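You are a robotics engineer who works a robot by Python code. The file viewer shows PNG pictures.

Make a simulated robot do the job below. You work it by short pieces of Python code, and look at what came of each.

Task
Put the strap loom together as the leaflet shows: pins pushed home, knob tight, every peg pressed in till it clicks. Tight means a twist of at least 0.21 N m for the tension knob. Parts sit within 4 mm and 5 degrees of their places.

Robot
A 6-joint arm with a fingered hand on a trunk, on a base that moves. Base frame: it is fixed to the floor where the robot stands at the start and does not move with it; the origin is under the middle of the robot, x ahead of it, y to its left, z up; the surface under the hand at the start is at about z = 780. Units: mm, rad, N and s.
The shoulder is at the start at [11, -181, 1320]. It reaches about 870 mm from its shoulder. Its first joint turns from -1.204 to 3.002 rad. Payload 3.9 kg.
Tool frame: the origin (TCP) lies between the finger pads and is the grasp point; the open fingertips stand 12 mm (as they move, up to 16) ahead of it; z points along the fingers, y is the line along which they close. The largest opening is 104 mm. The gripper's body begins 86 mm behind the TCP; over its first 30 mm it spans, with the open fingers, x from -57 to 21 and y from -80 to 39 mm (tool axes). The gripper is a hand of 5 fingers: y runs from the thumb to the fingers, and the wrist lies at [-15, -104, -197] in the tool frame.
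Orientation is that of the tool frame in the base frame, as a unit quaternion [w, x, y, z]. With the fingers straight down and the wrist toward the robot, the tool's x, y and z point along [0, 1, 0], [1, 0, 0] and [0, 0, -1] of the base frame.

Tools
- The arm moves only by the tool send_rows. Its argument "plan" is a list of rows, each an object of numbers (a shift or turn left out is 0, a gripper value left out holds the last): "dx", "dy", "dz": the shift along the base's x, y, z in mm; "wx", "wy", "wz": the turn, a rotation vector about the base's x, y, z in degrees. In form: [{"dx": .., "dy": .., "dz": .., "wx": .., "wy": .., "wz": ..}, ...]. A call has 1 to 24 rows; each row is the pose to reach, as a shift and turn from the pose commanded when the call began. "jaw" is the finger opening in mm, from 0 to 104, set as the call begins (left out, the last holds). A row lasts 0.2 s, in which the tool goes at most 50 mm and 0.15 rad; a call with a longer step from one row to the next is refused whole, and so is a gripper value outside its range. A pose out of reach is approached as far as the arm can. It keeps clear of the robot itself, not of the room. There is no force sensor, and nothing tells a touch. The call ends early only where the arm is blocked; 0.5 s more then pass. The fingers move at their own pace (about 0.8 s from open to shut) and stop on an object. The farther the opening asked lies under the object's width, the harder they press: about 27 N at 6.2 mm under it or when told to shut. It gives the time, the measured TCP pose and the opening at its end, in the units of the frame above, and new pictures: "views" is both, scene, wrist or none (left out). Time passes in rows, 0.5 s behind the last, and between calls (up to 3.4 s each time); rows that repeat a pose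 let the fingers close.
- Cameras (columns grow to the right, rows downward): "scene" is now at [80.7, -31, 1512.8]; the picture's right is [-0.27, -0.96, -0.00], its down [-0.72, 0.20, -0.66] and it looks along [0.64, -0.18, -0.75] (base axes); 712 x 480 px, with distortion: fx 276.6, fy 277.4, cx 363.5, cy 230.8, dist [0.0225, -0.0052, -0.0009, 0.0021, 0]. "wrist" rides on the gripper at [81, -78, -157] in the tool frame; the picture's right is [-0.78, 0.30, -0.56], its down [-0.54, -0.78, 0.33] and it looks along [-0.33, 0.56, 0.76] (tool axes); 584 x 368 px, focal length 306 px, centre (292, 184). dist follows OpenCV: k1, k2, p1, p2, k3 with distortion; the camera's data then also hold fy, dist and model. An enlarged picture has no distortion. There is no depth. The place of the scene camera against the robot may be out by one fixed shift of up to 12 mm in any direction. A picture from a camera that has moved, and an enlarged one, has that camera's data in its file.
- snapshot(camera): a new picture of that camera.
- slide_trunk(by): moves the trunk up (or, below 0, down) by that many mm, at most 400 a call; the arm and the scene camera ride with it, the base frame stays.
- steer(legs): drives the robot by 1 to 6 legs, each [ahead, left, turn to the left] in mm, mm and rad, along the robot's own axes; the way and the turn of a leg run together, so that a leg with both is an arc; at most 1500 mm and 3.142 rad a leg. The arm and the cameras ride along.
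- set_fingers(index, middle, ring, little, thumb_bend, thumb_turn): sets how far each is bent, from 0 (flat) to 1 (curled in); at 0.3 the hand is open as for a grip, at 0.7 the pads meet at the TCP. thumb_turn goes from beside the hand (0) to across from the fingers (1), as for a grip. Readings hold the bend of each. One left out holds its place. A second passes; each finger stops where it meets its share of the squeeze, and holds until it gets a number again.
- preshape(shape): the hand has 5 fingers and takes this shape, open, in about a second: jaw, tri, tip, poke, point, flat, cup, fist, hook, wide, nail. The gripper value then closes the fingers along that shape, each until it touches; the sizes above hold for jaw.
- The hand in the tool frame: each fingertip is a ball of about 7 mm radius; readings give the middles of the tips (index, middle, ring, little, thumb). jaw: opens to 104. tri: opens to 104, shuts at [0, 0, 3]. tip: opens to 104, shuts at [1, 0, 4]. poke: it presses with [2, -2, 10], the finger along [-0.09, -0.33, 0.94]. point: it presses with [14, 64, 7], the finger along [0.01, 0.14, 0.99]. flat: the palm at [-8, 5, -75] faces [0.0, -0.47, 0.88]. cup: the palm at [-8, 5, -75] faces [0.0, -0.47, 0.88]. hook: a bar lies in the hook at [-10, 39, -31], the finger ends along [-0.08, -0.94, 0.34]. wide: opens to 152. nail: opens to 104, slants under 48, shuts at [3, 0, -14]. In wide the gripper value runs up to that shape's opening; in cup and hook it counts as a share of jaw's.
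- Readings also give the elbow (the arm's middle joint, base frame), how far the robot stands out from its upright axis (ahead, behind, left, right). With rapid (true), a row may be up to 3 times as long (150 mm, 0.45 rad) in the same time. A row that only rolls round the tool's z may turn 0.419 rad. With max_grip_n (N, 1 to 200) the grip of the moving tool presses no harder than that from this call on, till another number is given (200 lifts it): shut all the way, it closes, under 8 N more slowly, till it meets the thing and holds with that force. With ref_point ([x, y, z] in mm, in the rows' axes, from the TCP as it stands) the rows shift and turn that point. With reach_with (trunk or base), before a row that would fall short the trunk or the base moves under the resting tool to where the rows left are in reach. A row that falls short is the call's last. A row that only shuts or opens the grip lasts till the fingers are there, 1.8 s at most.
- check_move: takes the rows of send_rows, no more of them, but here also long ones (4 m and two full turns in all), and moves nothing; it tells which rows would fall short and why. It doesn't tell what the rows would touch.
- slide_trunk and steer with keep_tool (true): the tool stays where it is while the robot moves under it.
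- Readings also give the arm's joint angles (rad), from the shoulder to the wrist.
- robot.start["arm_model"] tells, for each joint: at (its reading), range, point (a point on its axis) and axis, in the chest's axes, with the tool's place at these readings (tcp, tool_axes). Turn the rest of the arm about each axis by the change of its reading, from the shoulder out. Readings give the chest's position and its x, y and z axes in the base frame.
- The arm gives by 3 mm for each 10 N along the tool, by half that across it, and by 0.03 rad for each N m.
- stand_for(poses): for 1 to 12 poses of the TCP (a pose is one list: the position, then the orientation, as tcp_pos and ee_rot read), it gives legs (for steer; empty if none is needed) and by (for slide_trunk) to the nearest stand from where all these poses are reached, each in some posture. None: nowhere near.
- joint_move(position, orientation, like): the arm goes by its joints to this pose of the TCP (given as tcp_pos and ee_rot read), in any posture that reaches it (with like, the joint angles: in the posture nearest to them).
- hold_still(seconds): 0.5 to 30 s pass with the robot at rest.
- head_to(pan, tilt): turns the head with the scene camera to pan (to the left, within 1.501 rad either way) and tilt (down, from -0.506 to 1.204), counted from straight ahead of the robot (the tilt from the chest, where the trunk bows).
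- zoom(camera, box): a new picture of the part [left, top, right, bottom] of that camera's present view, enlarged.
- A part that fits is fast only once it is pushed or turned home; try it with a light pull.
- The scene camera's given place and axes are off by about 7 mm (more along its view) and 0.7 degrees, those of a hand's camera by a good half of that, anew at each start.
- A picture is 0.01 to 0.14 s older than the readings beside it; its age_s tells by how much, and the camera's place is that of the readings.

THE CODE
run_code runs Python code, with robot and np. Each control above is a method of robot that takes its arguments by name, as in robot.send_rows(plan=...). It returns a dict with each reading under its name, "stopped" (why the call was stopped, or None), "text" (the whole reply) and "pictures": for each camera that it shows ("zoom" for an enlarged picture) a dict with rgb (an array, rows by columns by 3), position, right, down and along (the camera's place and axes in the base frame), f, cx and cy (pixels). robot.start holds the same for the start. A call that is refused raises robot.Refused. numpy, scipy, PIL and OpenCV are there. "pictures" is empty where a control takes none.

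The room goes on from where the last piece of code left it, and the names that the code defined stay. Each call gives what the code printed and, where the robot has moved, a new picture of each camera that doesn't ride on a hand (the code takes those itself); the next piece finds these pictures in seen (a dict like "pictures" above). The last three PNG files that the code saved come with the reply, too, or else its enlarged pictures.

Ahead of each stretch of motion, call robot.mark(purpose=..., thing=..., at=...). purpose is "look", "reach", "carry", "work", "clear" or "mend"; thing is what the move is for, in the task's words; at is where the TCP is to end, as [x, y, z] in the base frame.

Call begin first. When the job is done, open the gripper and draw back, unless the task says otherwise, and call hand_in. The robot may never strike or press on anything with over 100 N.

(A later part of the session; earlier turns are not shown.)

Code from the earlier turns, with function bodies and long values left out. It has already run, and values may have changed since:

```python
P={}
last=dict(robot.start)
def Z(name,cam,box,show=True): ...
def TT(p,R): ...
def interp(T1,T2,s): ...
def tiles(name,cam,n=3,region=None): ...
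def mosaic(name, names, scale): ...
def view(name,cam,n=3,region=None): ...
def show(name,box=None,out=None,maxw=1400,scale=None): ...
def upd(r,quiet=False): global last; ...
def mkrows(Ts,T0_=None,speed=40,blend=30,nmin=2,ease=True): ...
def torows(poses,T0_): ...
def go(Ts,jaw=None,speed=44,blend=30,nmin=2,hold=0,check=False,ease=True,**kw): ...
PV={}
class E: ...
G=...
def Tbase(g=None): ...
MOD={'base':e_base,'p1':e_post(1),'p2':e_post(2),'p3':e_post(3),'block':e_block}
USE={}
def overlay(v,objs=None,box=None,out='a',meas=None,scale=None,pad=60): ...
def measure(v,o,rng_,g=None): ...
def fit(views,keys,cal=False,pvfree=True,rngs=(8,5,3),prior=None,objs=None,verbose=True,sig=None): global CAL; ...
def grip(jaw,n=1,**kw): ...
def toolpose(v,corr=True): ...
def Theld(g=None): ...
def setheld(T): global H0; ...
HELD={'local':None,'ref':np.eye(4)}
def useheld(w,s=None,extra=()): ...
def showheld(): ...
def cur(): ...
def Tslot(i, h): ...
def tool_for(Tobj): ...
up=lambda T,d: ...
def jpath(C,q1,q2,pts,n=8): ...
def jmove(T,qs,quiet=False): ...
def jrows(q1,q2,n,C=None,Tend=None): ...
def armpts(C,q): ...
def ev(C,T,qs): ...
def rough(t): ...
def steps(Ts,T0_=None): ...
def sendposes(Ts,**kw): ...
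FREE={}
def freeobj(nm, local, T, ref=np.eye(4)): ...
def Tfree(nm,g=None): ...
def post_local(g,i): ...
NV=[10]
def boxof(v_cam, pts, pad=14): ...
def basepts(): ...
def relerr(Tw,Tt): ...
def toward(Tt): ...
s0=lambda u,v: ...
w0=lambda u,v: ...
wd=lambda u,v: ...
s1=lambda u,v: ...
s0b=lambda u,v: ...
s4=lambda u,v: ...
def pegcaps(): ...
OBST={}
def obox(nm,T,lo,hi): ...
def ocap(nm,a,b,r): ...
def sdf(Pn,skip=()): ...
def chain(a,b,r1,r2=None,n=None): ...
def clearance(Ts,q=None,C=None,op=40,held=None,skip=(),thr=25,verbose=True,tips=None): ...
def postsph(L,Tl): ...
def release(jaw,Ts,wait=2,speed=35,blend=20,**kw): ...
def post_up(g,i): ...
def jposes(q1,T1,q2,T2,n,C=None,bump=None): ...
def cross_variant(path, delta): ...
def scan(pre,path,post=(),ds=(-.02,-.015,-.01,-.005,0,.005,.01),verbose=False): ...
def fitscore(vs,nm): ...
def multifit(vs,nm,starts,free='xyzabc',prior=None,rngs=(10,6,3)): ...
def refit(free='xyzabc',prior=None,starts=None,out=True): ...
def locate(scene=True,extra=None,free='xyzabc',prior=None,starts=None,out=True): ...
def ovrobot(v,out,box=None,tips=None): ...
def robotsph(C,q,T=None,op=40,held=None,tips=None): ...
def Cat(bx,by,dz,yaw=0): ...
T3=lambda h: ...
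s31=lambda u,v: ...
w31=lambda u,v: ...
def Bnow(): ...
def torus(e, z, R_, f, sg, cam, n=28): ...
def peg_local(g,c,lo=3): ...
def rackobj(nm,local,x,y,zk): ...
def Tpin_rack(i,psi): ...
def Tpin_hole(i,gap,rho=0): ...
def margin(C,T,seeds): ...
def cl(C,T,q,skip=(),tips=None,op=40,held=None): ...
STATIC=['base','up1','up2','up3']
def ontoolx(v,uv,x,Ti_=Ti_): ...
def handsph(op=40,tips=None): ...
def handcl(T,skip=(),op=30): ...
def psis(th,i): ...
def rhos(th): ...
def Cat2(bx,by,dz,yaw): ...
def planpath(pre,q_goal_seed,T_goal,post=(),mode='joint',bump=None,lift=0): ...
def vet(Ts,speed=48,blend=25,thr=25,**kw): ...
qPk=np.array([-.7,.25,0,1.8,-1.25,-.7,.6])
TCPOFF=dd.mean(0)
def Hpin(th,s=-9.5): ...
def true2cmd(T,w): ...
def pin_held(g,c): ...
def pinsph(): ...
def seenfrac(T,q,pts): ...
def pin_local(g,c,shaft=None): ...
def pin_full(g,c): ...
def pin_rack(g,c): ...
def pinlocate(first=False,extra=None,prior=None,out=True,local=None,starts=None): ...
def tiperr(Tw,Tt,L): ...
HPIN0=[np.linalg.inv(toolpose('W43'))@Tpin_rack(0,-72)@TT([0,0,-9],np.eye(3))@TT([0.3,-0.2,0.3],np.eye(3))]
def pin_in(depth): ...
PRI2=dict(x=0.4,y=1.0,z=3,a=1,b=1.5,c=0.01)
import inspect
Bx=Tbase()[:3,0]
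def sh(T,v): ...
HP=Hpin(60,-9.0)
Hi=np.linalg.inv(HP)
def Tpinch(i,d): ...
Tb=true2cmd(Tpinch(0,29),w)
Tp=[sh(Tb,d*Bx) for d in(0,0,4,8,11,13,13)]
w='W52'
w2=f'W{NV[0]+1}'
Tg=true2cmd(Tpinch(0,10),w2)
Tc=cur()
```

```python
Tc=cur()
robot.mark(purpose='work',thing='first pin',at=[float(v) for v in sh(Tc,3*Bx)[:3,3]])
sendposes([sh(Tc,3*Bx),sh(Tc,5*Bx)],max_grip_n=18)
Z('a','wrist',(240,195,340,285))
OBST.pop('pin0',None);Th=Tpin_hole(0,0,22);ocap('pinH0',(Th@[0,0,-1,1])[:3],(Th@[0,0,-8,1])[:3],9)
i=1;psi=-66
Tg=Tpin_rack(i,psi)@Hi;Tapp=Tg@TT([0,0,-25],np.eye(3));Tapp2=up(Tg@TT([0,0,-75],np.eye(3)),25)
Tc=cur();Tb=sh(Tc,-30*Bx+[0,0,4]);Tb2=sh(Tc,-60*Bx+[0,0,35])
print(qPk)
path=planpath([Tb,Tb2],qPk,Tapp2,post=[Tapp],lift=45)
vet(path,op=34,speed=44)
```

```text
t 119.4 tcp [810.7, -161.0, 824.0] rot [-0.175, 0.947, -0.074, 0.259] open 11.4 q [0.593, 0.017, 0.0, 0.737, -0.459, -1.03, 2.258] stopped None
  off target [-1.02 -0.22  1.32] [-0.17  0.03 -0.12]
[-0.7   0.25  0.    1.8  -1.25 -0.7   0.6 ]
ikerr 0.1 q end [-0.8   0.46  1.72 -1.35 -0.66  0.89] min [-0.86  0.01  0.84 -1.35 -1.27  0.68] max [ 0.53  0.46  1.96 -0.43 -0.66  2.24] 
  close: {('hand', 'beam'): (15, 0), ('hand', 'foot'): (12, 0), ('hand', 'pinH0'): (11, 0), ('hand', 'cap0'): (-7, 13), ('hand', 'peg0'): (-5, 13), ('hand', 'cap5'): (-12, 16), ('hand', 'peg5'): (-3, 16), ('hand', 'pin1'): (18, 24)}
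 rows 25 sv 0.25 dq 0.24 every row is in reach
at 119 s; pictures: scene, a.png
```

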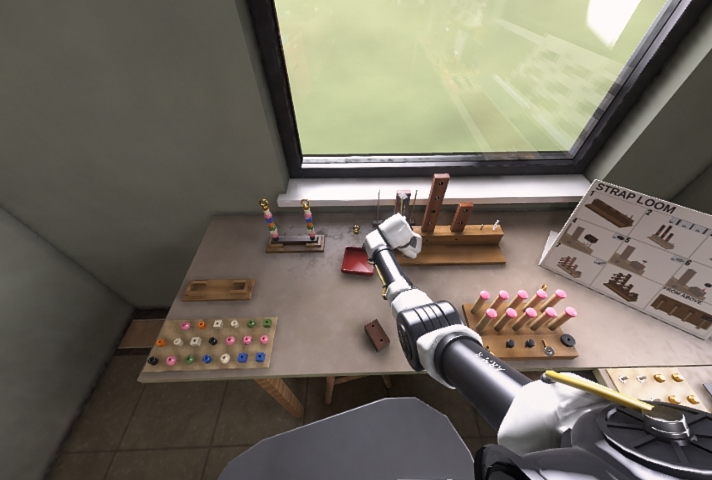

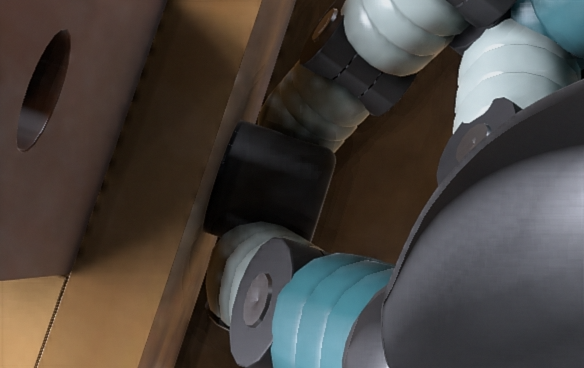

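```python
for lift,u,dy in((75,40,0),(70,35,30),(60,45,45),(90,30,20)):
    Tapp2=sh(Tg@TT([0,0,-75],np.eye(3)),[0,dy,u])
    path=planpath([Tb,Tb2],qPk,Tapp2,post=[Tapp],lift=lift);print(lift,u,dy,Tapp2[:3,3].round(0))
    vet(path,op=34,speed=44)
```

```text
75 40 0 [ 429. -325.  914.]
ikerr 0.1 q end [-0.8   0.46  1.72 -1.35 -0.66  0.89] min [-0.88  0.01  0.85 -1.35 -1.3   0.62] max [ 0.53  0.46  2.05 -0.43 -0.66  2.24] 
  close: {('hand', 'beam'): (16, 0), ('hand', 'foot'): (12, 0), ('hand', 'pinH0'): (11, 0), ('hand', 'cap0'): (11, 12), ('hand', 'peg0'): (21, 12), ('hand', 'cap5'): (6, 14), ('hand', 'peg5'): (18, 14), ('hand', 'pin1'): (18, 24)}
 rows 25 sv 0.25 dq 0.24 every row is in reach
70 35 30 [ 429. -295.  909.]
ikerr 0.1 q end [-0.8   0.46  1.72 -1.35 -0.66  0.89] min [-0.85  0.    0.84 -1.35 -1.29  0.52] max [ 0.53  0.46  2.04 -0.43 -0.66  2.24] 
  close: {('hand', 'beam'): (15, 0), ('hand', 'foot'): (12, 0), ('hand', 'pinH0'): (11, 0), ('hand', 'peg5'): (19, 25), ('hand', 'pin1'): (18, 25)}
 rows 26 sv 0.24 dq 0.24 every row is in reach
60 45 45 [ 429. -280.  919.]
ikerr 0.1 q end [-0.8   0.46  1.72 -1.35 -0.66  0.89] min [-0.85  0.    0.84 -1.35 -1.28  0.43] max [ 0.53  0.46  2.06 -0.43 -0.66  2.24] 
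  close: {('hand', 'beam'): (15, 0), ('hand', 'foot'): (12, 0), ('hand', 'pinH0'): (11, 0), ('hand', 'peg5'): (19, 25), ('hand', 'pin1'): (18, 25)}
 rows 26 sv 0.23 dq 0.24 every row is in reach
90 30 20 [ 429. -305.  904.]
ikerr 0.1 q end [-0.8   0.46  1.72 -1.35 -0.66  0.89] min [-0.85  0.    0.84 -1.35 -1.32  0.56] max [ 0.53  0.46  2.06 -0.43 -0.66  2.24] 
  close: {('hand', 'beam'): (15, 0), ('hand', 'foot'): (12, 0), ('hand', 'pinH0'): (11, 0), ('hand', 'cap5'): (25, 18), ('hand', 'peg5'): (19, 25), ('hand', 'pin1'): (18, 25)}
 rows 26 sv 0.24 dq 0.24 every row is in reach
at 119 s; pictures: scene
```

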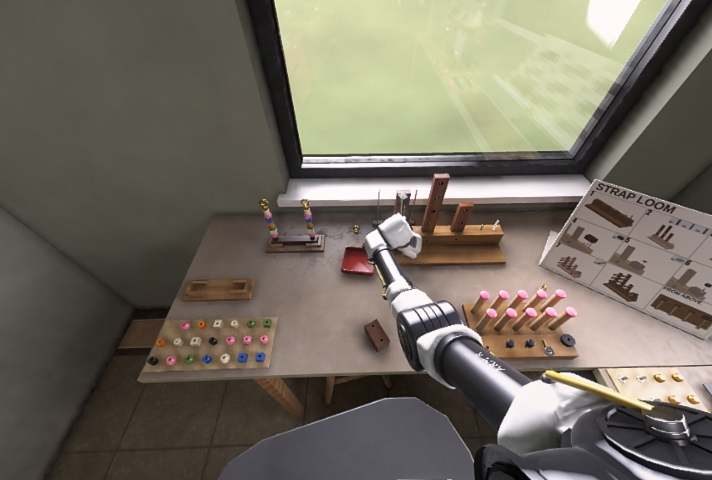

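```python
Tapp2=sh(Tg@TT([0,0,-75],np.eye(3)),[0,30,35])
robot.mark(purpose='clear',thing='first pin',at=[float(v) for v in Tb[:3,3]])
Tc=cur();sendposes([Tc,Tc,sh(Tc,-10*Bx),Tb],jaw=34.)
Z('a','wrist',(170,160,320,255))
robot.mark(purpose='reach',thing='second pin',at=[float(v) for v in Tg[:3,3]])
path=planpath([Tb2],qPk,Tapp2,post=[Tapp],lift=70)
ok,wv=vet(path,op=34,speed=44)
if ok and min([v[0] for v in wv.values()]+[99])>8:
    go(path,speed=44)
    NV[0]+=1;w=f'W{NV[0]}';view(w,'wrist',3);print([k for k in MOD if not k.startswith('f')]);print({k:USE[k] for k in ('W43','W44','W42') if k in USE})
    show(w,out='b')
```

```text
t 121.4 tcp [780.8, -159.6, 828.0] rot [-0.175, 0.947, -0.074, 0.26] open 36.4 q [0.464, 0.005, 0.0, 0.965, -0.449, -1.122, 2.218] stopped None
  off target [ 0.86  0.98 -0.22] [ 0.21 -0.03  0.13]
ikerr 0.0 q end [-0.8   0.46  1.72 -1.35 -0.66  0.9 ] min [-0.85 -0.    1.06 -1.35 -1.29  0.52] max [ 0.42  0.46  2.04 -0.43 -0.66  2.19] 
  close: {('hand', 'foot'): (25, 0), ('hand', 'peg5'): (19, 24), ('hand', 'pin1'): (18, 24)}
 rows 25 sv 0.24 dq 0.19 every row is in reach
t 128.0 tcp [444.9, -366.2, 847.0] rot [0.421, 0.473, 0.725, -0.27] open 36.4 q [-0.794, 0.445, 0.0, 1.724, -1.356, -0.66, 0.888] stopped None
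  off target [-1.43 -2.68 -2.69] [ 0.07 -0.32 -0.07]
['base', 'p1', 'p2', 'p3', 'block', 'heldW5', 'heldW6', 'heldW7', 'heldW8', 'heldW9', 'up1', 'up2', 'pin0', 'pin1', 'pin2', 'peg0', 'peg1', 'peg2', 'peg3', 'peg4', 'peg5', 'peg6', 'peg7', 'peg8', 'peg9', 'up3']
{'W43': ['pin0', 'pin1', 'pin2', 'peg5', 'peg6', 'peg0', 'base', 'up1', 'up2', 'up3'], 'W44': ['pin1', 'pin2', 'peg5', 'peg6', 'peg0', 'base', 'up1', 'up2', 'up3'], 'W42': ['pin0', 'pin1', 'pin2', 'peg5', 'peg6', 'peg0', 'base', 'up1', 'up2', 'up3']}
at 128 s; pictures: scene, a.png, b.png
```

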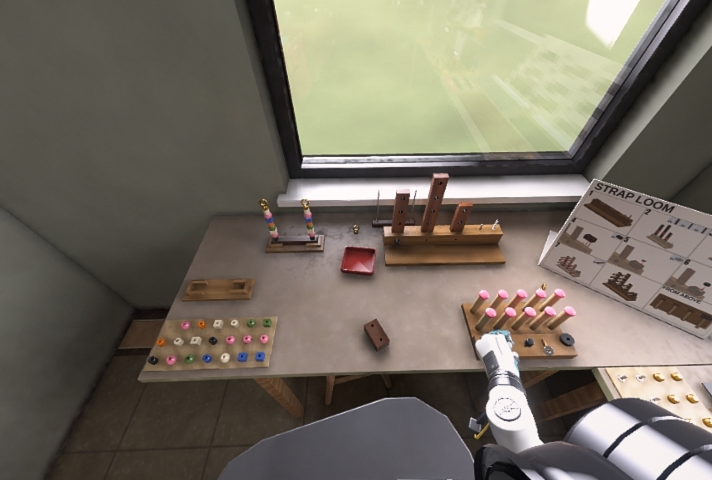

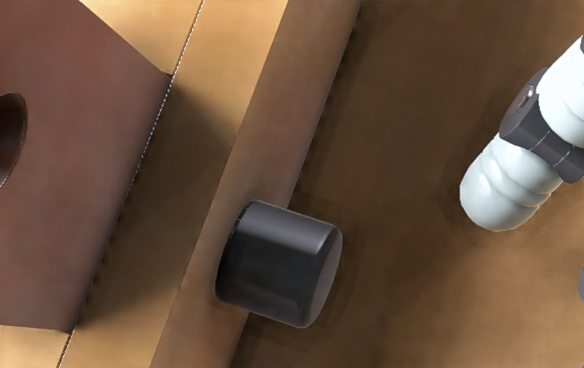

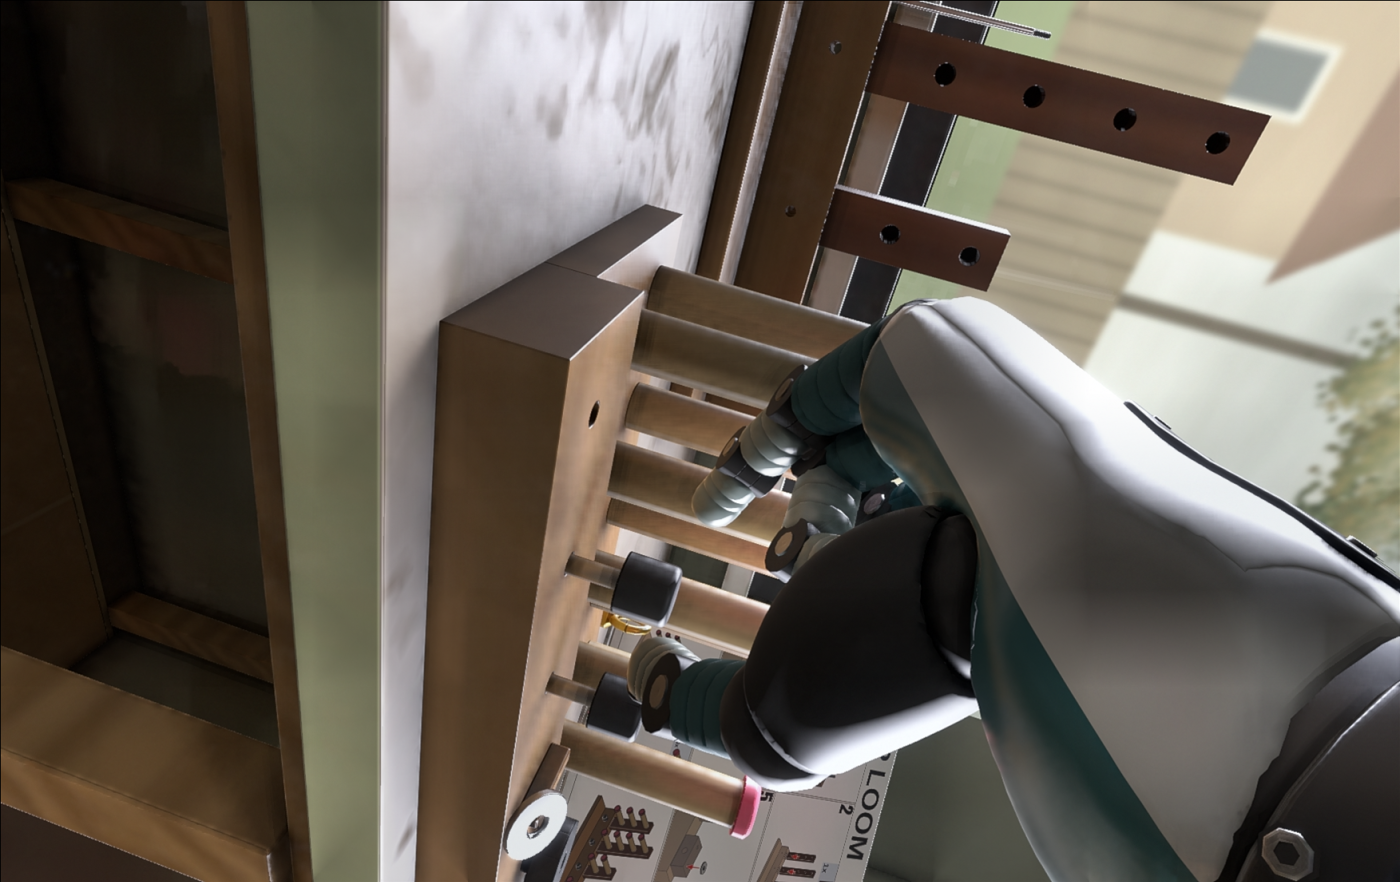

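```python
USE[w]=['pin1','pin2','peg5','peg6','peg0','base','up2','up3'];fit([w],[],rngs=(10,6,3));overlay(w,out='a')
Z('wash1','wrist',(185,300,282,361));PV['wash1']=PV[w].copy();show('wash1',out='b',scale=2)
Z('wash1s','scene',(500,310,600,370));show('wash1s',out='c',scale=1.7)
print((np.linalg.inv(Tg)@toolpose(w)).round(2))
```

```text
W54 466 med 0.37 in 0.86 [ 0.328  0.183 -0.143  0.079 -0.108  0.035]
a box (636, 0, 1648, 986) scale 1.014
[[  1.    -0.01  -0.     1.51]
 [  0.01   1.     0.    -1.95]
 [  0.    -0.     1.   -22.05]
 [  0.     0.     0.     1.  ]]
at 128 s; pictures: b.png, wash1s.png, c.png
```

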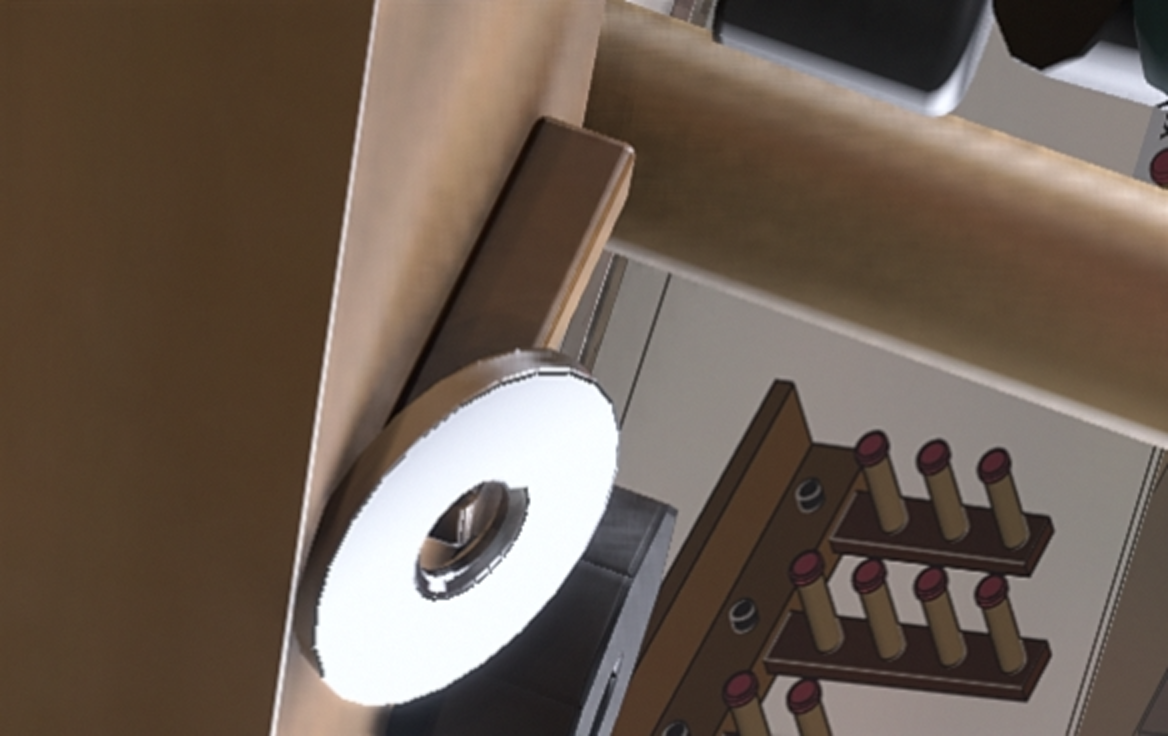

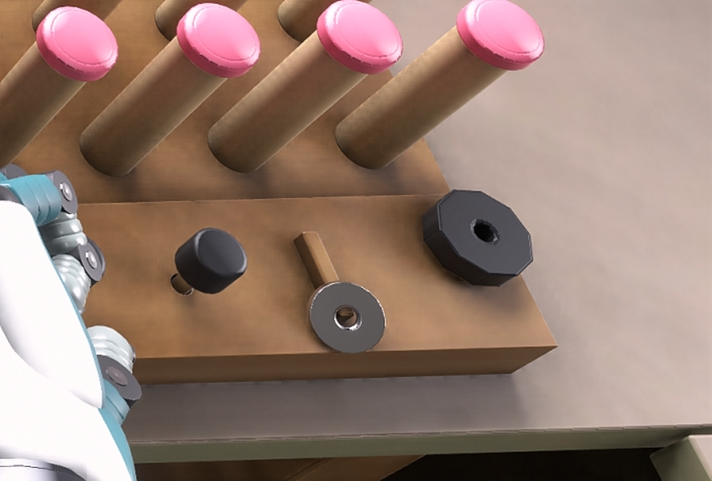

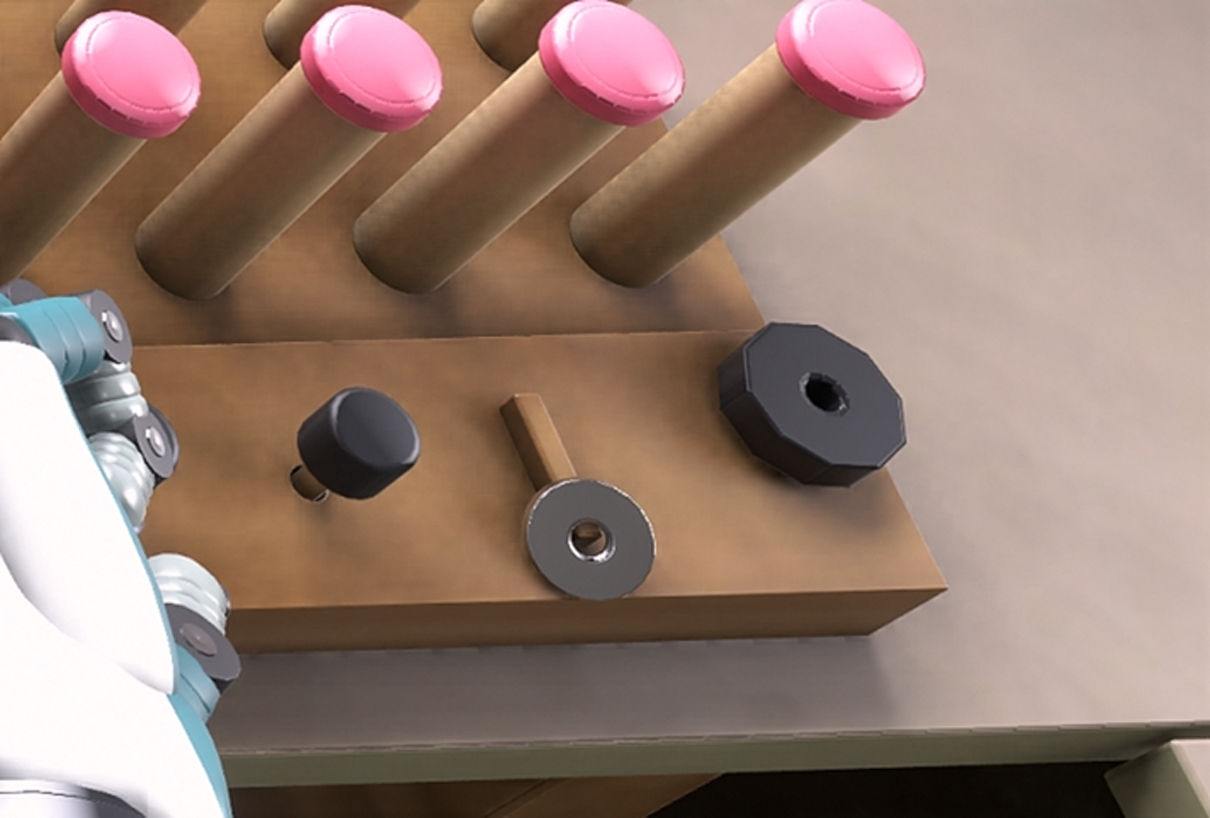

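```python
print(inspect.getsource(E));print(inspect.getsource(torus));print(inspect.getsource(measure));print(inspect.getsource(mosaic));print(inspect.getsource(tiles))
show('s0_rack',out='a',scale=1.5)
print({k:round(v,2) for k,v in G.items() if not k.startswith(('fW','held','up'))})
```

```text
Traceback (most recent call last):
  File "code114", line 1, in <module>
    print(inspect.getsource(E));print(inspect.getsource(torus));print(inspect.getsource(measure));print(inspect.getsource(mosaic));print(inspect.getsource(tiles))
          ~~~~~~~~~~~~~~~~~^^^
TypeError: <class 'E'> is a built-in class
at 128 s; pictures: none, as the robot has not moved
```

```python
show('s0_rack',out='a',scale=1.5)
print({k:round(v,2) for k,v in G.items() if not k.startswith(('fW','held','up'))})
```

```text
{'zt': 780.44, 'bx': 813.52, 'by': -315.24, 'bz': 846.1, 'byaw': -3.12, 'bL': 399.08, 'bW': 44.29, 'bF': 76.21, 'bFh': 15.23, 'bB': 20.0, 'mx': 22.13, 'mw': 40.69, 'mt': 18.34, 'm1': 154.74, 'm2': 54.8, 'm3': -45.15, 'pz': 23.85, 'pr': 3.45, 'gy': -128.43, 'sy': -172.0, 'gx': 21.93, 'gr': 2.62, 'sr': 3.0, 'gh': 24.0, 'sh': 48.0, 'pw': 39.86, 'pt': 17.44, 'hr': 6.19, 'pinr': 3.49, 'pinh': 24.0, 'p1x': 746.33, 'p1y': 176.52, 'p1yaw': 178.36, 'p1L': 222.94, 'p1h1': 202.99, 'p1h2': 147.97, 'p1h3': 92.97, 'p2x': 626.79, 'p2y': -478.6, 'p2yaw': 86.91, 'p2L': 278.07, 'p2h1': 258.15, 'p2h2': 203.15, 'p2h3': 148.12, 'p2h4': 93.1, 'p3x': 966.88, 'p3y': 455.6, 'p3yaw': -95.27, 'p3L': 167.81, 'p3h1': 148.06, 'p3h2': 93.05, 'kx': 517.09, 'ky': -54.3, 'kyaw': 24.79, 'kL': 69.47, 'kW': 39.41, 'kH': 31.56, 'kh1': -21.69, 'kh2': 22.31, 'kr1': 3.51, 'kr2': 3.49, 'hx': 0.0, 'hy': 0.0, 'hz': 0.0, 'ha': 0.0, 'hb': 0.0, 'hc': 0.0, 'qr': 8.86, 'qh': 16.06, 'qs': 2.92, 'qL': 45.8, 'er': 9.91, 'ecr': 12.35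, 'ech': 7.17, 'eL': 92.37, 'etr': 5.9, 'etL': 15.0, 'pin0_x': 459.1, 'pin0_y': -336.47, 'pin0_z': 0.0, 'pin0_a': 0.0, 'pin0_b': 0.0, 'pin0_c': 0.0, 'pin1_x': 456.39, 'pin1_y': -386.41, 'pin1_z': 0.0, 'pin1_a': 0.0, 'pin1_b': 0.0, 'pin1_c': 0.0, 'pin2_x': 453.78, 'pin2_y': -436.36, 'pin2_z': 0.0, 'pin2_a': 0.0, 'pin2_b': 0.0, 'pin2_c': 0.0, 'peg0_x': 564.16, 'peg0_y': -342.31, 'peg0_z': 0.0, 'peg0_a': -0.06, 'peg0_b': -0.09, 'peg0_c': 0.0, 'peg1_x': 561.46, 'peg1_y': -392.29, 'peg1_z': 0.0, 'peg1_a': -0.1, 'peg1_b': 0.03, 'peg1_c': 0.0, 'peg2_x': 558.94, 'peg2_y': -442.18, 'peg2_z': 0.0, 'peg2_a': -0.04, 'peg2_b': -0.07, 'peg2_c': 0.0, 'peg3_x': 556.35, 'peg3_y': -492.26, 'peg3_z': 0.0, 'peg3_a': -0.22, 'peg3_b': -0.18, 'peg3_c': 0.0, 'peg4_x': 553.28, 'peg4_y': -541.64, 'peg4_z': 0.0, 'peg4_a': 0.1, 'peg4_b': 0.08, 'peg4_c': 0.0, 'peg5_x': 514.2, 'peg5_y': -339.55, 'peg5_z': 0.0, 'peg5_a': 0.01, 'peg5_b': -0.01, 'peg5_c': 0.0, 'peg6_x': 511.65, 'peg6_y': -389.66, 'peg6_z': 0.0, 'peg6_a': -0.07, 'peg6_b': -0.05, 'peg6_c': 0.0, 'peg7_x': 508.94, 'peg7_y': -439.6, 'peg7_z': 0.0, 'peg7_a': -0.11, 'peg7_b': 0.01, 'peg7_c': 0.0, 'peg8_x': 506.26, 'peg8_y': -489.44, 'peg8_z': 0.0, 'peg8_a': -0.0, 'peg8_b': 0.03, 'peg8_c': 0.0, 'peg9_x': 503.69, 'peg9_y': -539.46, 'peg9_z': 0.0, 'peg9_a': -0.2, 'peg9_b': -0.19, 'peg9_c': 0.0, 'qz': 825.9, 'ez': 795.3, 'qf1': 2.2, 'qf2': 0.5, 'qt': 1.5, 'qtl': 4.0}
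at 128 s; pictures: a.png
```

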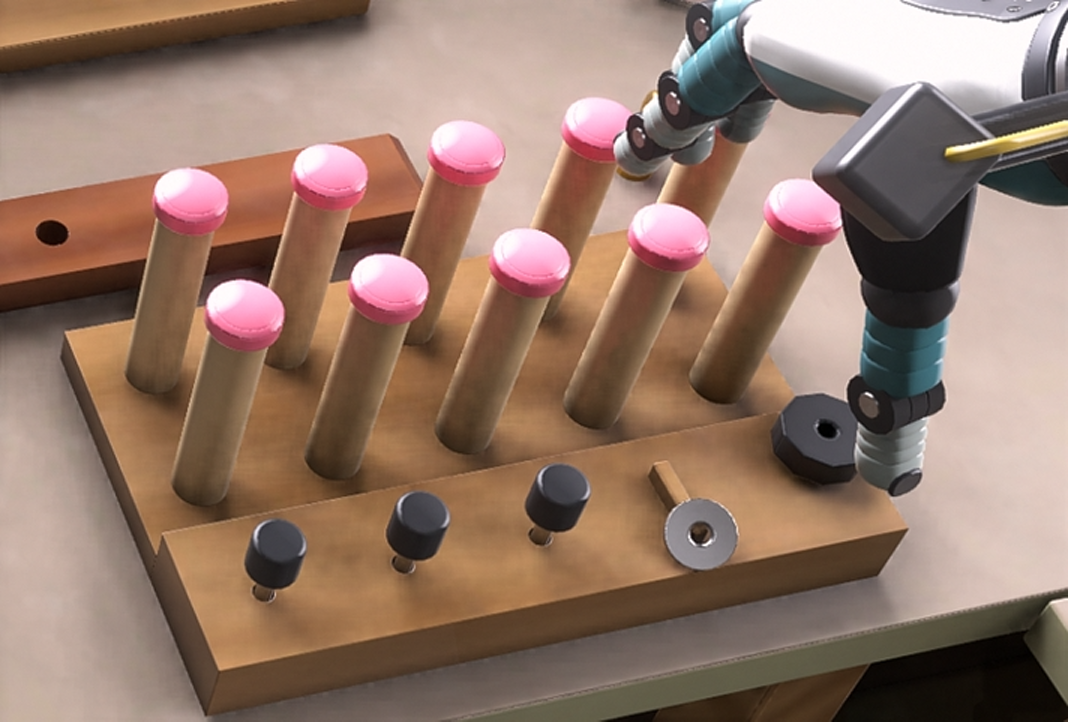

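```python
view('SR1','scene',6,(480,275,600,372));USE['SR1']=['pin2','peg6','peg7','peg8','peg9','peg2','peg3','peg4'];fit(['SR1'],[],rngs=(8,5,3))
HP=Hpin(60,-10.0);Hi=np.linalg.inv(HP)
def pickpin(i,psi,w):
    Tg=Tpin_rack(i,psi)@Hi
    robot.mark(purpose='reach',thing=['first','second','third'][i]+' pin',at=[float(v) for v in Tg[:3,3]])
    go(true2cmd(Tg,w),speed=12)
    NV[0]+=1;w=f'W{NV[0]}';view(w,'wrist',3);USE[w]=[f'pin{j}' for j in range(i+1,3)]+['peg5','peg6','peg0','base','up2','up3'];fit([w],[],rngs=(8,5,3))
    print('tool err',(np.linalg.inv(Tg)@toolpose(w))[:3,3].round(2));return Tg,w
Tg,w=pickpin(1,-66,w);Z('a','wrist',(220,190,365,282))
```

```text
SR1 637 med 0.19 in 0.90 [ 0.2   -0.485 -0.025 -0.035 -0.019  0.009]
t 128.9 tcp [454.6, -382.9, 839.1] rot [0.419, 0.471, 0.726, -0.275] open 36.4 q [-0.766, 0.489, 0.0, 1.67, -1.335, -0.648, 0.916] stopped None
  off target [0.67 1.33 1.17] [-0.19  0.32 -0.08]

  W55 338 med 0.45 in 0.78 [-0.519 -0.791 -0.164  0.087 -0.262 -0.055]
tool err [-1.02 -0.16 -0.96]
at 129 s; pictures: scene, a.png
```

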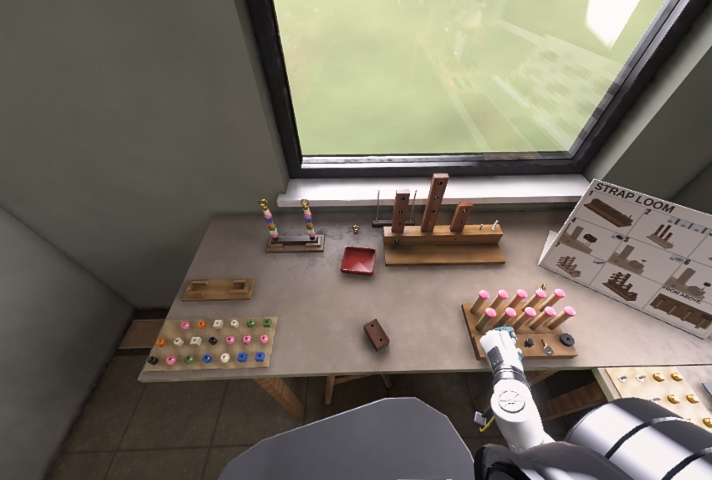

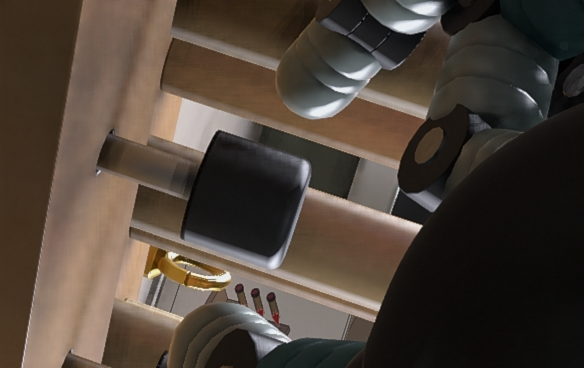

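```python
def grippin(i,psi,w,Tg):
    Tt=true2cmd(Tg,w)
    sendposes([Tt,Tt,Tt],jaw=0.,max_grip_n=18);print(last['fingertips'])
    NV[0]+=1;w=f'W{NV[0]}';view(w,'wrist',3);USE[w]=[f'pin{j}' for j in range(i+1,3)]+['peg5','peg6','peg0','base','up2','up3'];fit([w],[],rngs=(8,5,3))
    print('tool err',(np.linalg.inv(Tg)@toolpose(w))[:3,3].round(2))
    HPIN0[0]=np.linalg.inv(toolpose(w))@Tpin_rack(i,psi)@TT([0,0,-9],np.eye(3));HELD['ref']=TT([0,0,9],np.eye(3));setheld(HPIN0[0])
    Z('a','wrist',(220,190,365,282));return w
w=grippin(1,-66,w,Tg)
```

```text
t 129.9 tcp [455.3, -383.4, 839.4] rot [0.419, 0.471, 0.726, -0.275] open 16.9 q [-0.763, 0.487, 0.0, 1.665, -1.342, -0.646, 0.92] stopped None
  off target [-0.3   0.06  1.24] [-0.18 -0.04 -0.12]
[[1.0, 14.5, 3.6], [-9.1, -3.6, -47.0], [-25.7, -7.1, -55.6], [-37.5, -8.1, -62.3], [0.1, -16.6, 3.2]]

  W56 363 med 0.42 in 0.81 [-0.267 -0.765 -1.032  0.021  0.09  -0.006]
tool err [ 0.11  0.05 -0.1 ]
at 130 s; pictures: scene, a.png
```

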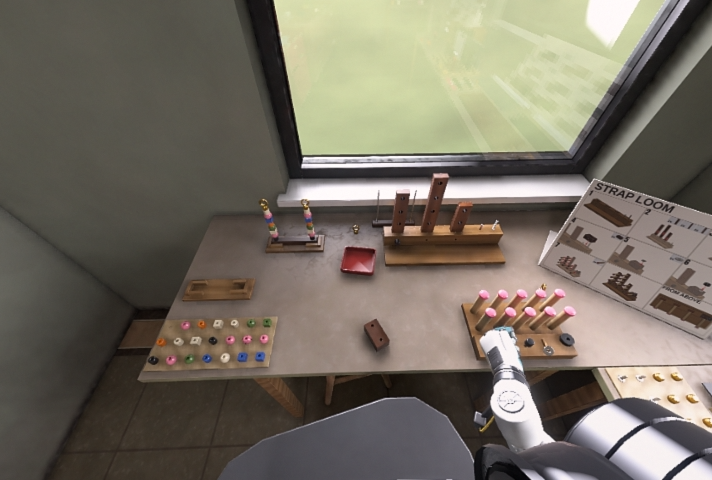

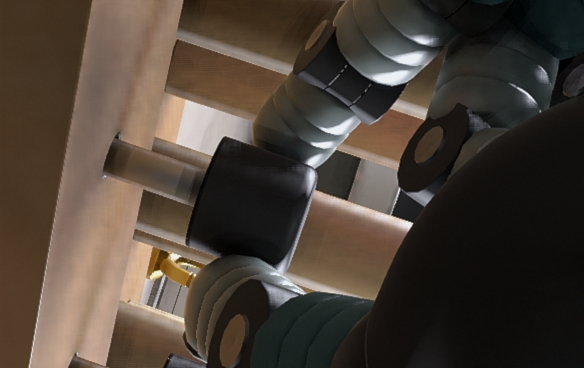

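```python
OBST.pop('pin1',None)
def pinheld():
    Hh=Theld()@HELD['ref'];return chain((Hh@[0,0,-8,1])[:3],(Hh@[0,0,0,1])[:3],9,9),chain((Hh@[0,0,0,1])[:3],(Hh@[0,0,43,1])[:3],3,3)
hp=np.concatenate(pinheld())
def pinpath(i,lift=45,dy=45,u=25,rho=22):
    Tc=cur();T1=up(Tc,40);T2=sh(T1,[0,dy,u]);Tpre=tool_for(Tpin_hole(i,52,rho))
    return planpath([T1,T2],[.4,0,0,1.1,-.43,-1.15,2.2],up(Tpre@TT([-25,0,-15],np.eye(3)),15),post=[Tpre],lift=lift),Tpre
for a in ((45,45,25),(55,70,35),(60,90,30)):
    path,Tpre=pinpath(1,*a);print(a);vet(path,op=12,held=hp,speed=44,blend=12)
```

```text
(45, 45, 25)
ikerr 0.0 q end [ 0.34  0.2   1.12 -0.22 -1.12  2.11] min [-0.84  0.2   1.12 -1.29 -1.22  0.57] max [ 0.34  0.54  1.96 -0.21 -0.67  2.11] 
  close: {('hand', 'peg5'): (-10, 9), ('hand', 'peg6'): (22, 8), ('hand', 'cap5'): (-14, 10), ('held', 'table'): (15, 0), ('held', 'rack2'): (-13, 0), ('hand', 'cap6'): (17, 7), ('held', 'peg5'): (-11, 7), ('held', 'cap5'): (-7, 8), ('held', 'cap6'): (17, 7), ('hand', 'cap0'): (-8, 11), ('held', 'peg6'): (20, 8), ('hand', 'peg0'): (-9, 12), ('hand', 'cap1'): (12, 14), ('held', 'peg0'): (-16, 11), ('held', 'cap0'): (-1, 11), ('hand', 'peg1'): (21, 10), ('held', 'cap1'): (25, 10), ('hand', 'foot'): (14, 24), ('held', 'beam'): (5, 24), ('held', 'foot'): (17, 24), ('held', 'post2'): (18, 24)}
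 rows 25 sv 0.25 dq 0.21 every row is in reach
(55, 70, 35)
ikerr 0.0 q end [ 0.34  0.2   1.12 -0.22 -1.12  2.11] min [-0.84  0.2   1.12 -1.29 -1.23  0.44] max [ 0.34  0.54  2.02 -0.21 -0.67  2.11] 
  close: {('hand', 'peg5'): (7, 9), ('hand', 'peg6'): (24, 0), ('hand', 'cap5'): (0, 8), ('held', 'table'): (15, 0), ('held', 'rack2'): (-13, 0), ('hand', 'cap6'): (23, 1), ('held', 'peg5'): (5, 8), ('held', 'cap5'): (-2, 9), ('hand', 'cap0'): (0, 11), ('hand', 'peg0'): (7, 12), ('held', 'cap0'): (5, 11), ('held', 'peg0'): (9, 12), ('hand', 'foot'): (14, 25), ('held', 'beam'): (5, 25), ('held', 'foot'): (17, 25), ('held', 'post2'): (18, 25)}
 rows 26 sv 0.25 dq 0.22 every row is in reach
(60, 90, 30)
ikerr 0.1 q end [ 0.34  0.2   1.12 -0.22 -1.12  2.11] min [-0.83  0.18  1.12 -1.29 -1.23  0.37] max [ 0.34  0.53  2.01 -0.21 -0.67  2.11] 
  close: {('hand', 'peg5'): (13, 0), ('hand', 'peg6'): (24, 0), ('hand', 'cap5'): (12, 1), ('held', 'table'): (15, 0), ('held', 'rack2'): (-13, 0), ('hand', 'cap6'): (24, 1), ('held', 'cap5'): (19, 8), ('held', 'peg5'): (25, 8), ('hand', 'cap0'): (11, 16), ('hand', 'peg0'): (23, 16), ('hand', 'foot'): (14, 25), ('held', 'beam'): (5, 25), ('held', 'foot'): (17, 25), ('held', 'post2'): (18, 25)}
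 rows 26 sv 0.23 dq 0.21 every row is in reach
at 130 s; pictures: scene
```

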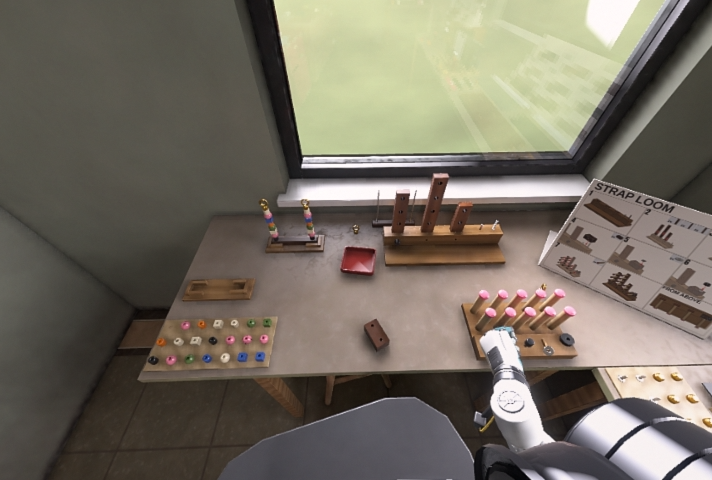

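```python
def pinpath(i,lift=45,dy=45,u=25,rho=22,dx=-8):
    Tc=cur();T1=up(Tc,42);T2=sh(T1,[dx,dy,u]);Tpre=tool_for(Tpin_hole(i,52,rho))
    return planpath([T1,T2],[.4,0,0,1.1,-.43,-1.15,2.2],up(Tpre@TT([-25,0,-15],np.eye(3)),15),post=[Tpre],lift=lift),Tpre
path,Tpre=pinpath(1,85,80,35);ok,wv=vet(path,op=12,held=hp,speed=44,blend=12)
bad={k:v for k,v in wv.items() if v[0]<11 and k[1] not in('rack2','beam')}
print(bad)
if ok and not bad:
    robot.mark(purpose='carry',thing='second pin',at=[float(v) for v in Tpre[:3,3]])
    grip(0,max_grip_n=18)
    Tc=cur();poses=[up(Tc,z) for z in(5,14,26)]+mkrows(path,up(Tc,26),44,12)[1:]
    print(len(poses),steps(poses))
    n=len(poses)//2;upd(robot.send_rows(plan=torows(poses[:n],Tc)));upd(robot.send_rows(plan=torows(poses[n:],poses[n-1])))
    Tw=pinlocate();tiperr(Tw,Tpin_hole(1,52,22),45.8);overlay(HELD['w'],out='a')
```

```text
ikerr 0.1 q end [ 0.34  0.2   1.12 -0.22 -1.12  2.11] min [-0.84  0.2   1.12 -1.29 -1.28  0.4 ] max [ 0.34  0.55  2.09 -0.21 -0.67  2.11] 
  close: {('hand', 'peg5'): (13, 0), ('hand', 'peg6'): (24, 0), ('hand', 'cap5'): (13, 1), ('held', 'table'): (15, 0), ('held', 'rack2'): (-13, 0), ('hand', 'cap6'): (23, 1), ('held', 'cap5'): (18, 8), ('held', 'cap0'): (24, 12), ('hand', 'cap0'): (22, 13), ('hand', 'foot'): (14, 25), ('held', 'beam'): (5, 25), ('held', 'foot'): (17, 25), ('held', 'post2'): (18, 25)}
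 rows 26 sv 0.24 dq 0.20 every row is in reach
{}
t 130.7 tcp [455.3, -383.4, 839.4] rot [0.419, 0.471, 0.726, -0.275] open 12.5 q [-0.763, 0.487, 0.0, 1.663, -1.342, -0.646, 0.922] stopped None
[[1.2, 11.9, 4.7], [-9.1, -2.8, -52.6], [-25.7, -7.5, -60.3], [-36.2, -8.3, -64.4], [0.1, -14.8, 1.8]] [0.66, 0.96, 0.98, 0.99, 0.63, 1.0]
27 (np.float64(43.61676409167148), np.float64(0.13098127326360773))
t 133.8 tcp [538.0, -308.3, 923.9] rot [0.213, 0.82, 0.531, -0.035] open 11.2 q [-0.436, 0.271, 0.0, 2.053, -0.661, -1.101, 0.855] stopped None
t 137.2 tcp [753.9, -257.3, 824.3] rot [-0.177, 0.946, -0.072, 0.26] open 12.1 q [0.325, 0.192, 0.0, 1.14, -0.236, -1.124, 2.121] stopped None

  W57 183 med 0.47 in 0.86 [ 1.218  0.716  0.453  0.032 -0.098  0.108]
in hand change [ 0.09 -0.99  0.42 -0.46  0.33  0.  ] score 52
tip error [2.32 1.62 0.23] axis deg (left, up) [-0.59  0.4 ]
a box (132, 42, 827, 439) scale 2.014
at 137 s; pictures: scene, a.png
```

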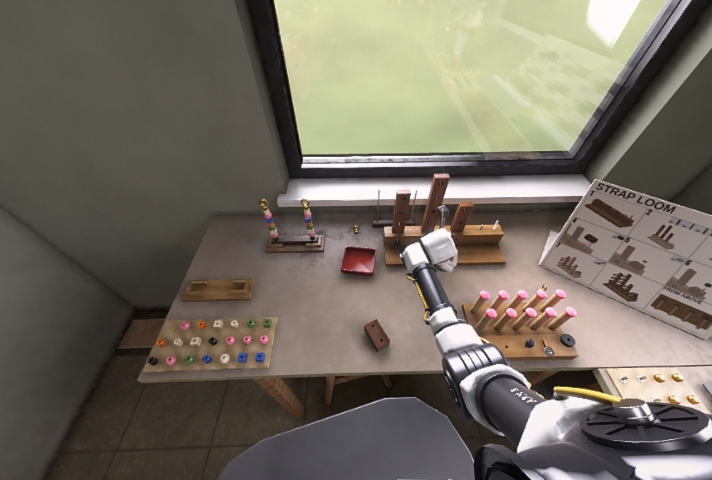

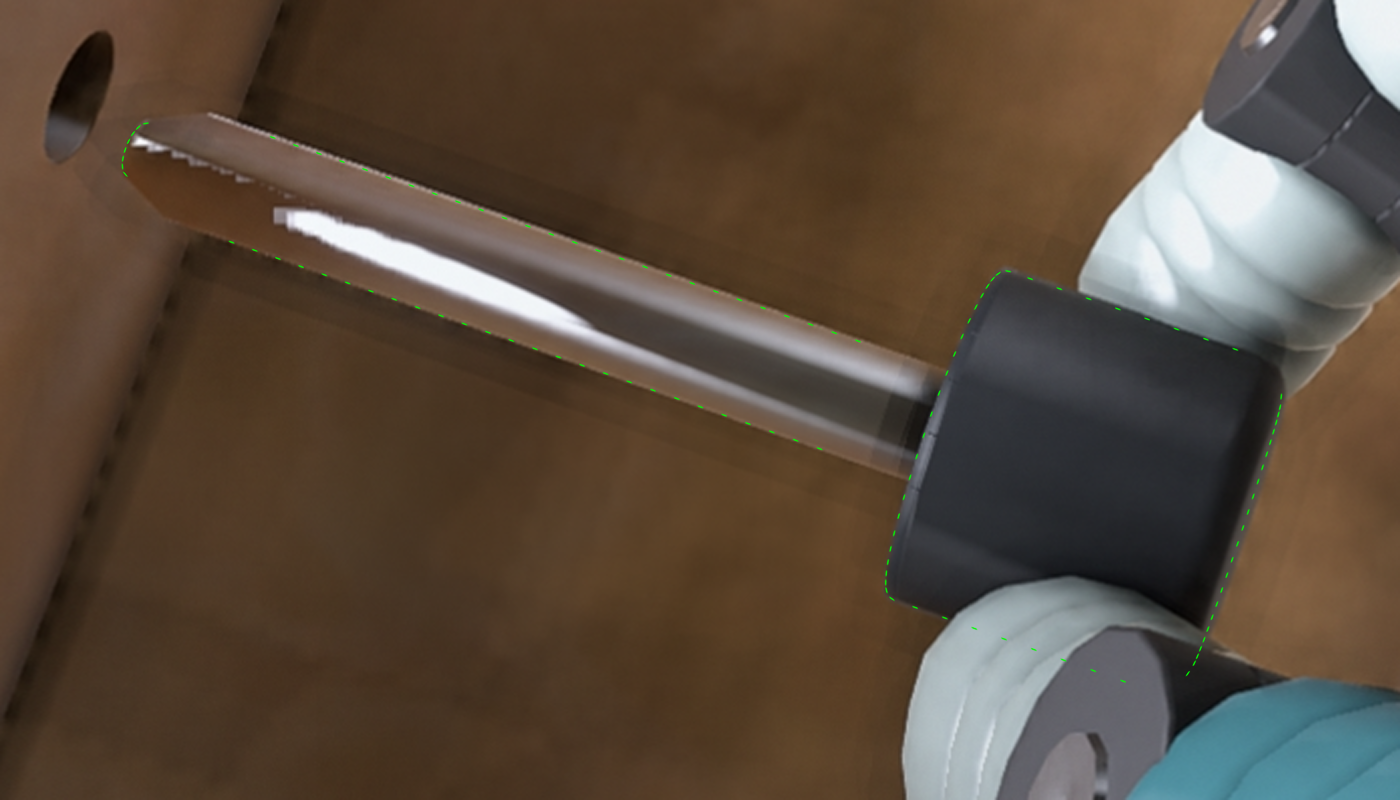

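```python
robot.mark(purpose='work',thing='second pin',at=[float(v) for v in toward(Tpin_hole(1,0,22))[:3,3]])
sendposes([toward(Tpin_hole(1,g,22)) for g in (49,47,44,40,33,24)])
Tw=pinlocate(local=pin_in(22),prior=PRI2);relerr(Tw,Tpin_hole(1,24,22));overlay(HELD['w'],box=(0,0,860,560),out='a')
```

```text
t 139.4 tcp [779.8, -260.7, 824.9] rot [-0.178, 0.948, -0.069, 0.256] open 11.8 q [0.424, 0.197, 0.0, 0.995, -0.229, -1.077, 2.098] stopped None
  off target [ 1.23  0.55 -0.04] [-0.18 -0.03  0.  ]

  W58 205 med 0.58 in 0.67 [-0.236 -0.207  0.724  0.004 -0.014 -0.04 ]
in hand change [ 0.16 -1.2   0.27  0.61  0.74  0.  ] score 35
error in base axes [-0.52 -0.19  0.49] deg [-0.19 -0.78  0.76]
a box (0, 0, 860, 560) scale 1.628
at 139 s; pictures: scene, a.png
```

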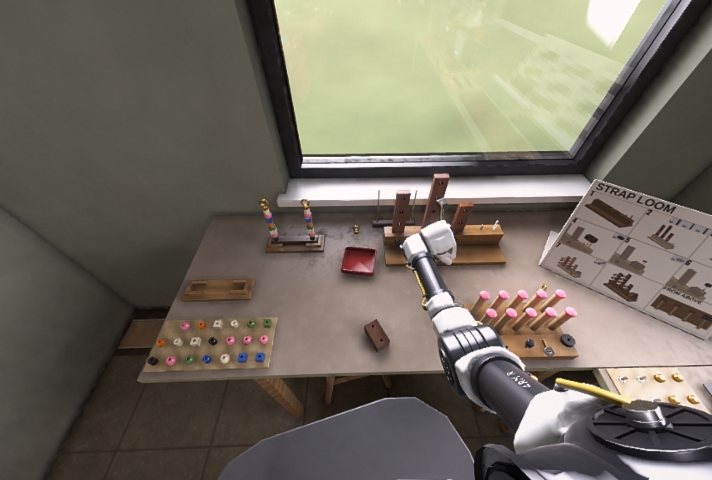

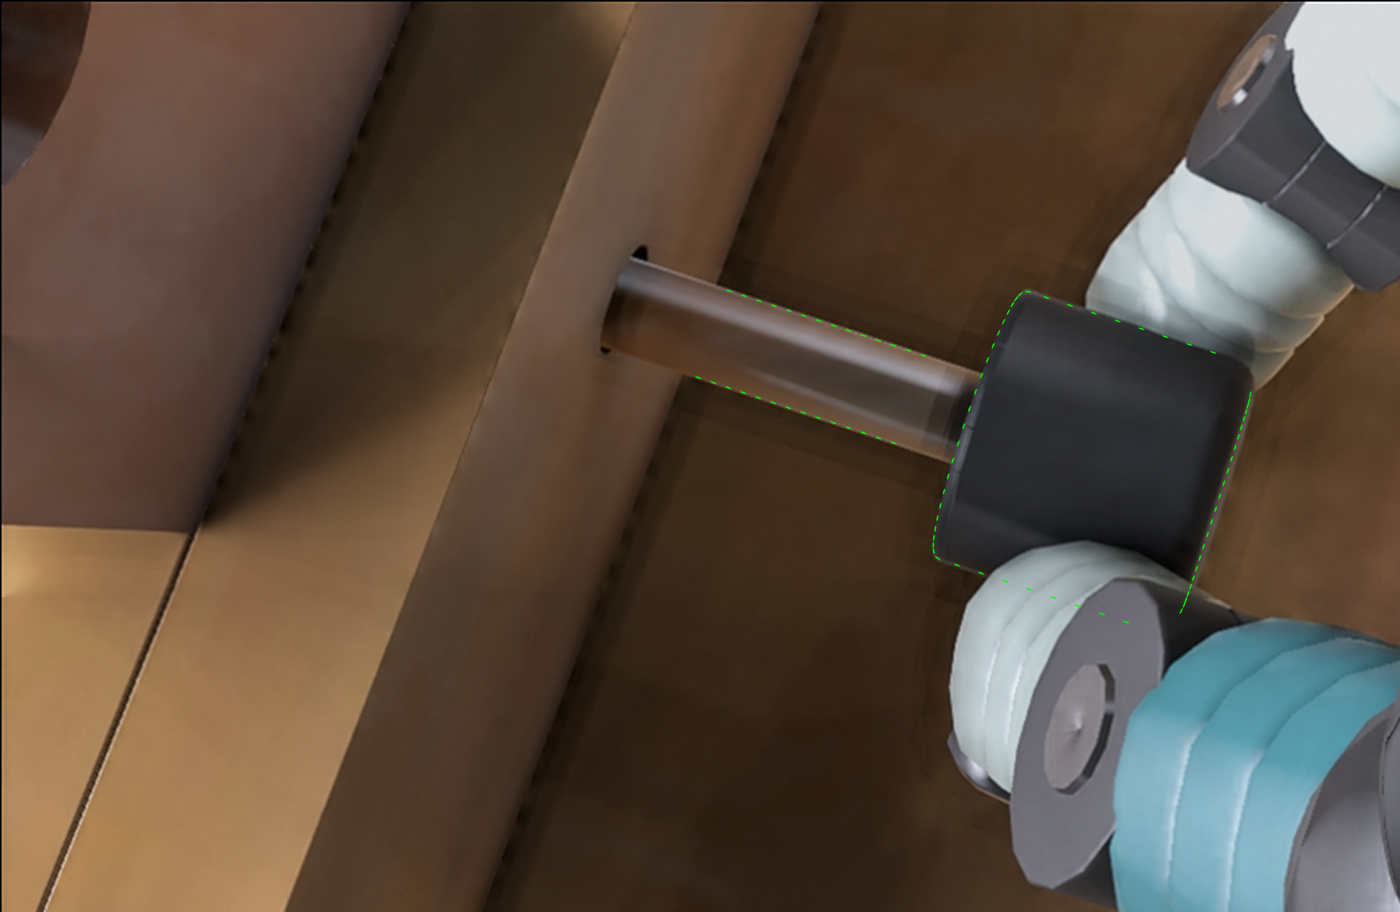

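```python
def pushpin(i,gs=(17,10,5,1,-2,-5,-5)):
    Tp=Tpin_hole(i,0,22);Tt=toward(Tp);Tc=cur()
    print(handcl(Tt,skip=('beam',),op=12))
    Ts=[]
    g0=-(np.linalg.inv(Tbase())@HELD['T'])[0,3]
    for g in gs: Ts.append(sh(Tc,(g0-g)*Bx))
    sendposes(Ts)
    Tw=pinlocate(local=pin_in(45),prior=PRI2);relerr(Tw,Tp);Z('a','wrist',(240,195,340,285))
pushpin(1)
```

```text
(11, 'post2')
t 140.9 tcp [802.6, -262.6, 823.5] rot [-0.177, 0.948, -0.069, 0.255] open 11.7 q [0.55, 0.197, 0.0, 0.787, -0.244, -0.993, 2.098] stopped None
  off target [-3.92 -1.7  -1.13] [-0.    0.22  0.  ]

  W59 182 med 0.70 in 0.67 [-0.226  0.496  0.552  0.025 -0.012  0.067]
in hand change [-0.05 -1.46 -0.86  1.33  0.84  0.  ] score 25
error in base axes [ 0.01 -0.94 -0.89] deg [-0.19 -0.91  1.45]
at 141 s; pictures: scene, a.png
```

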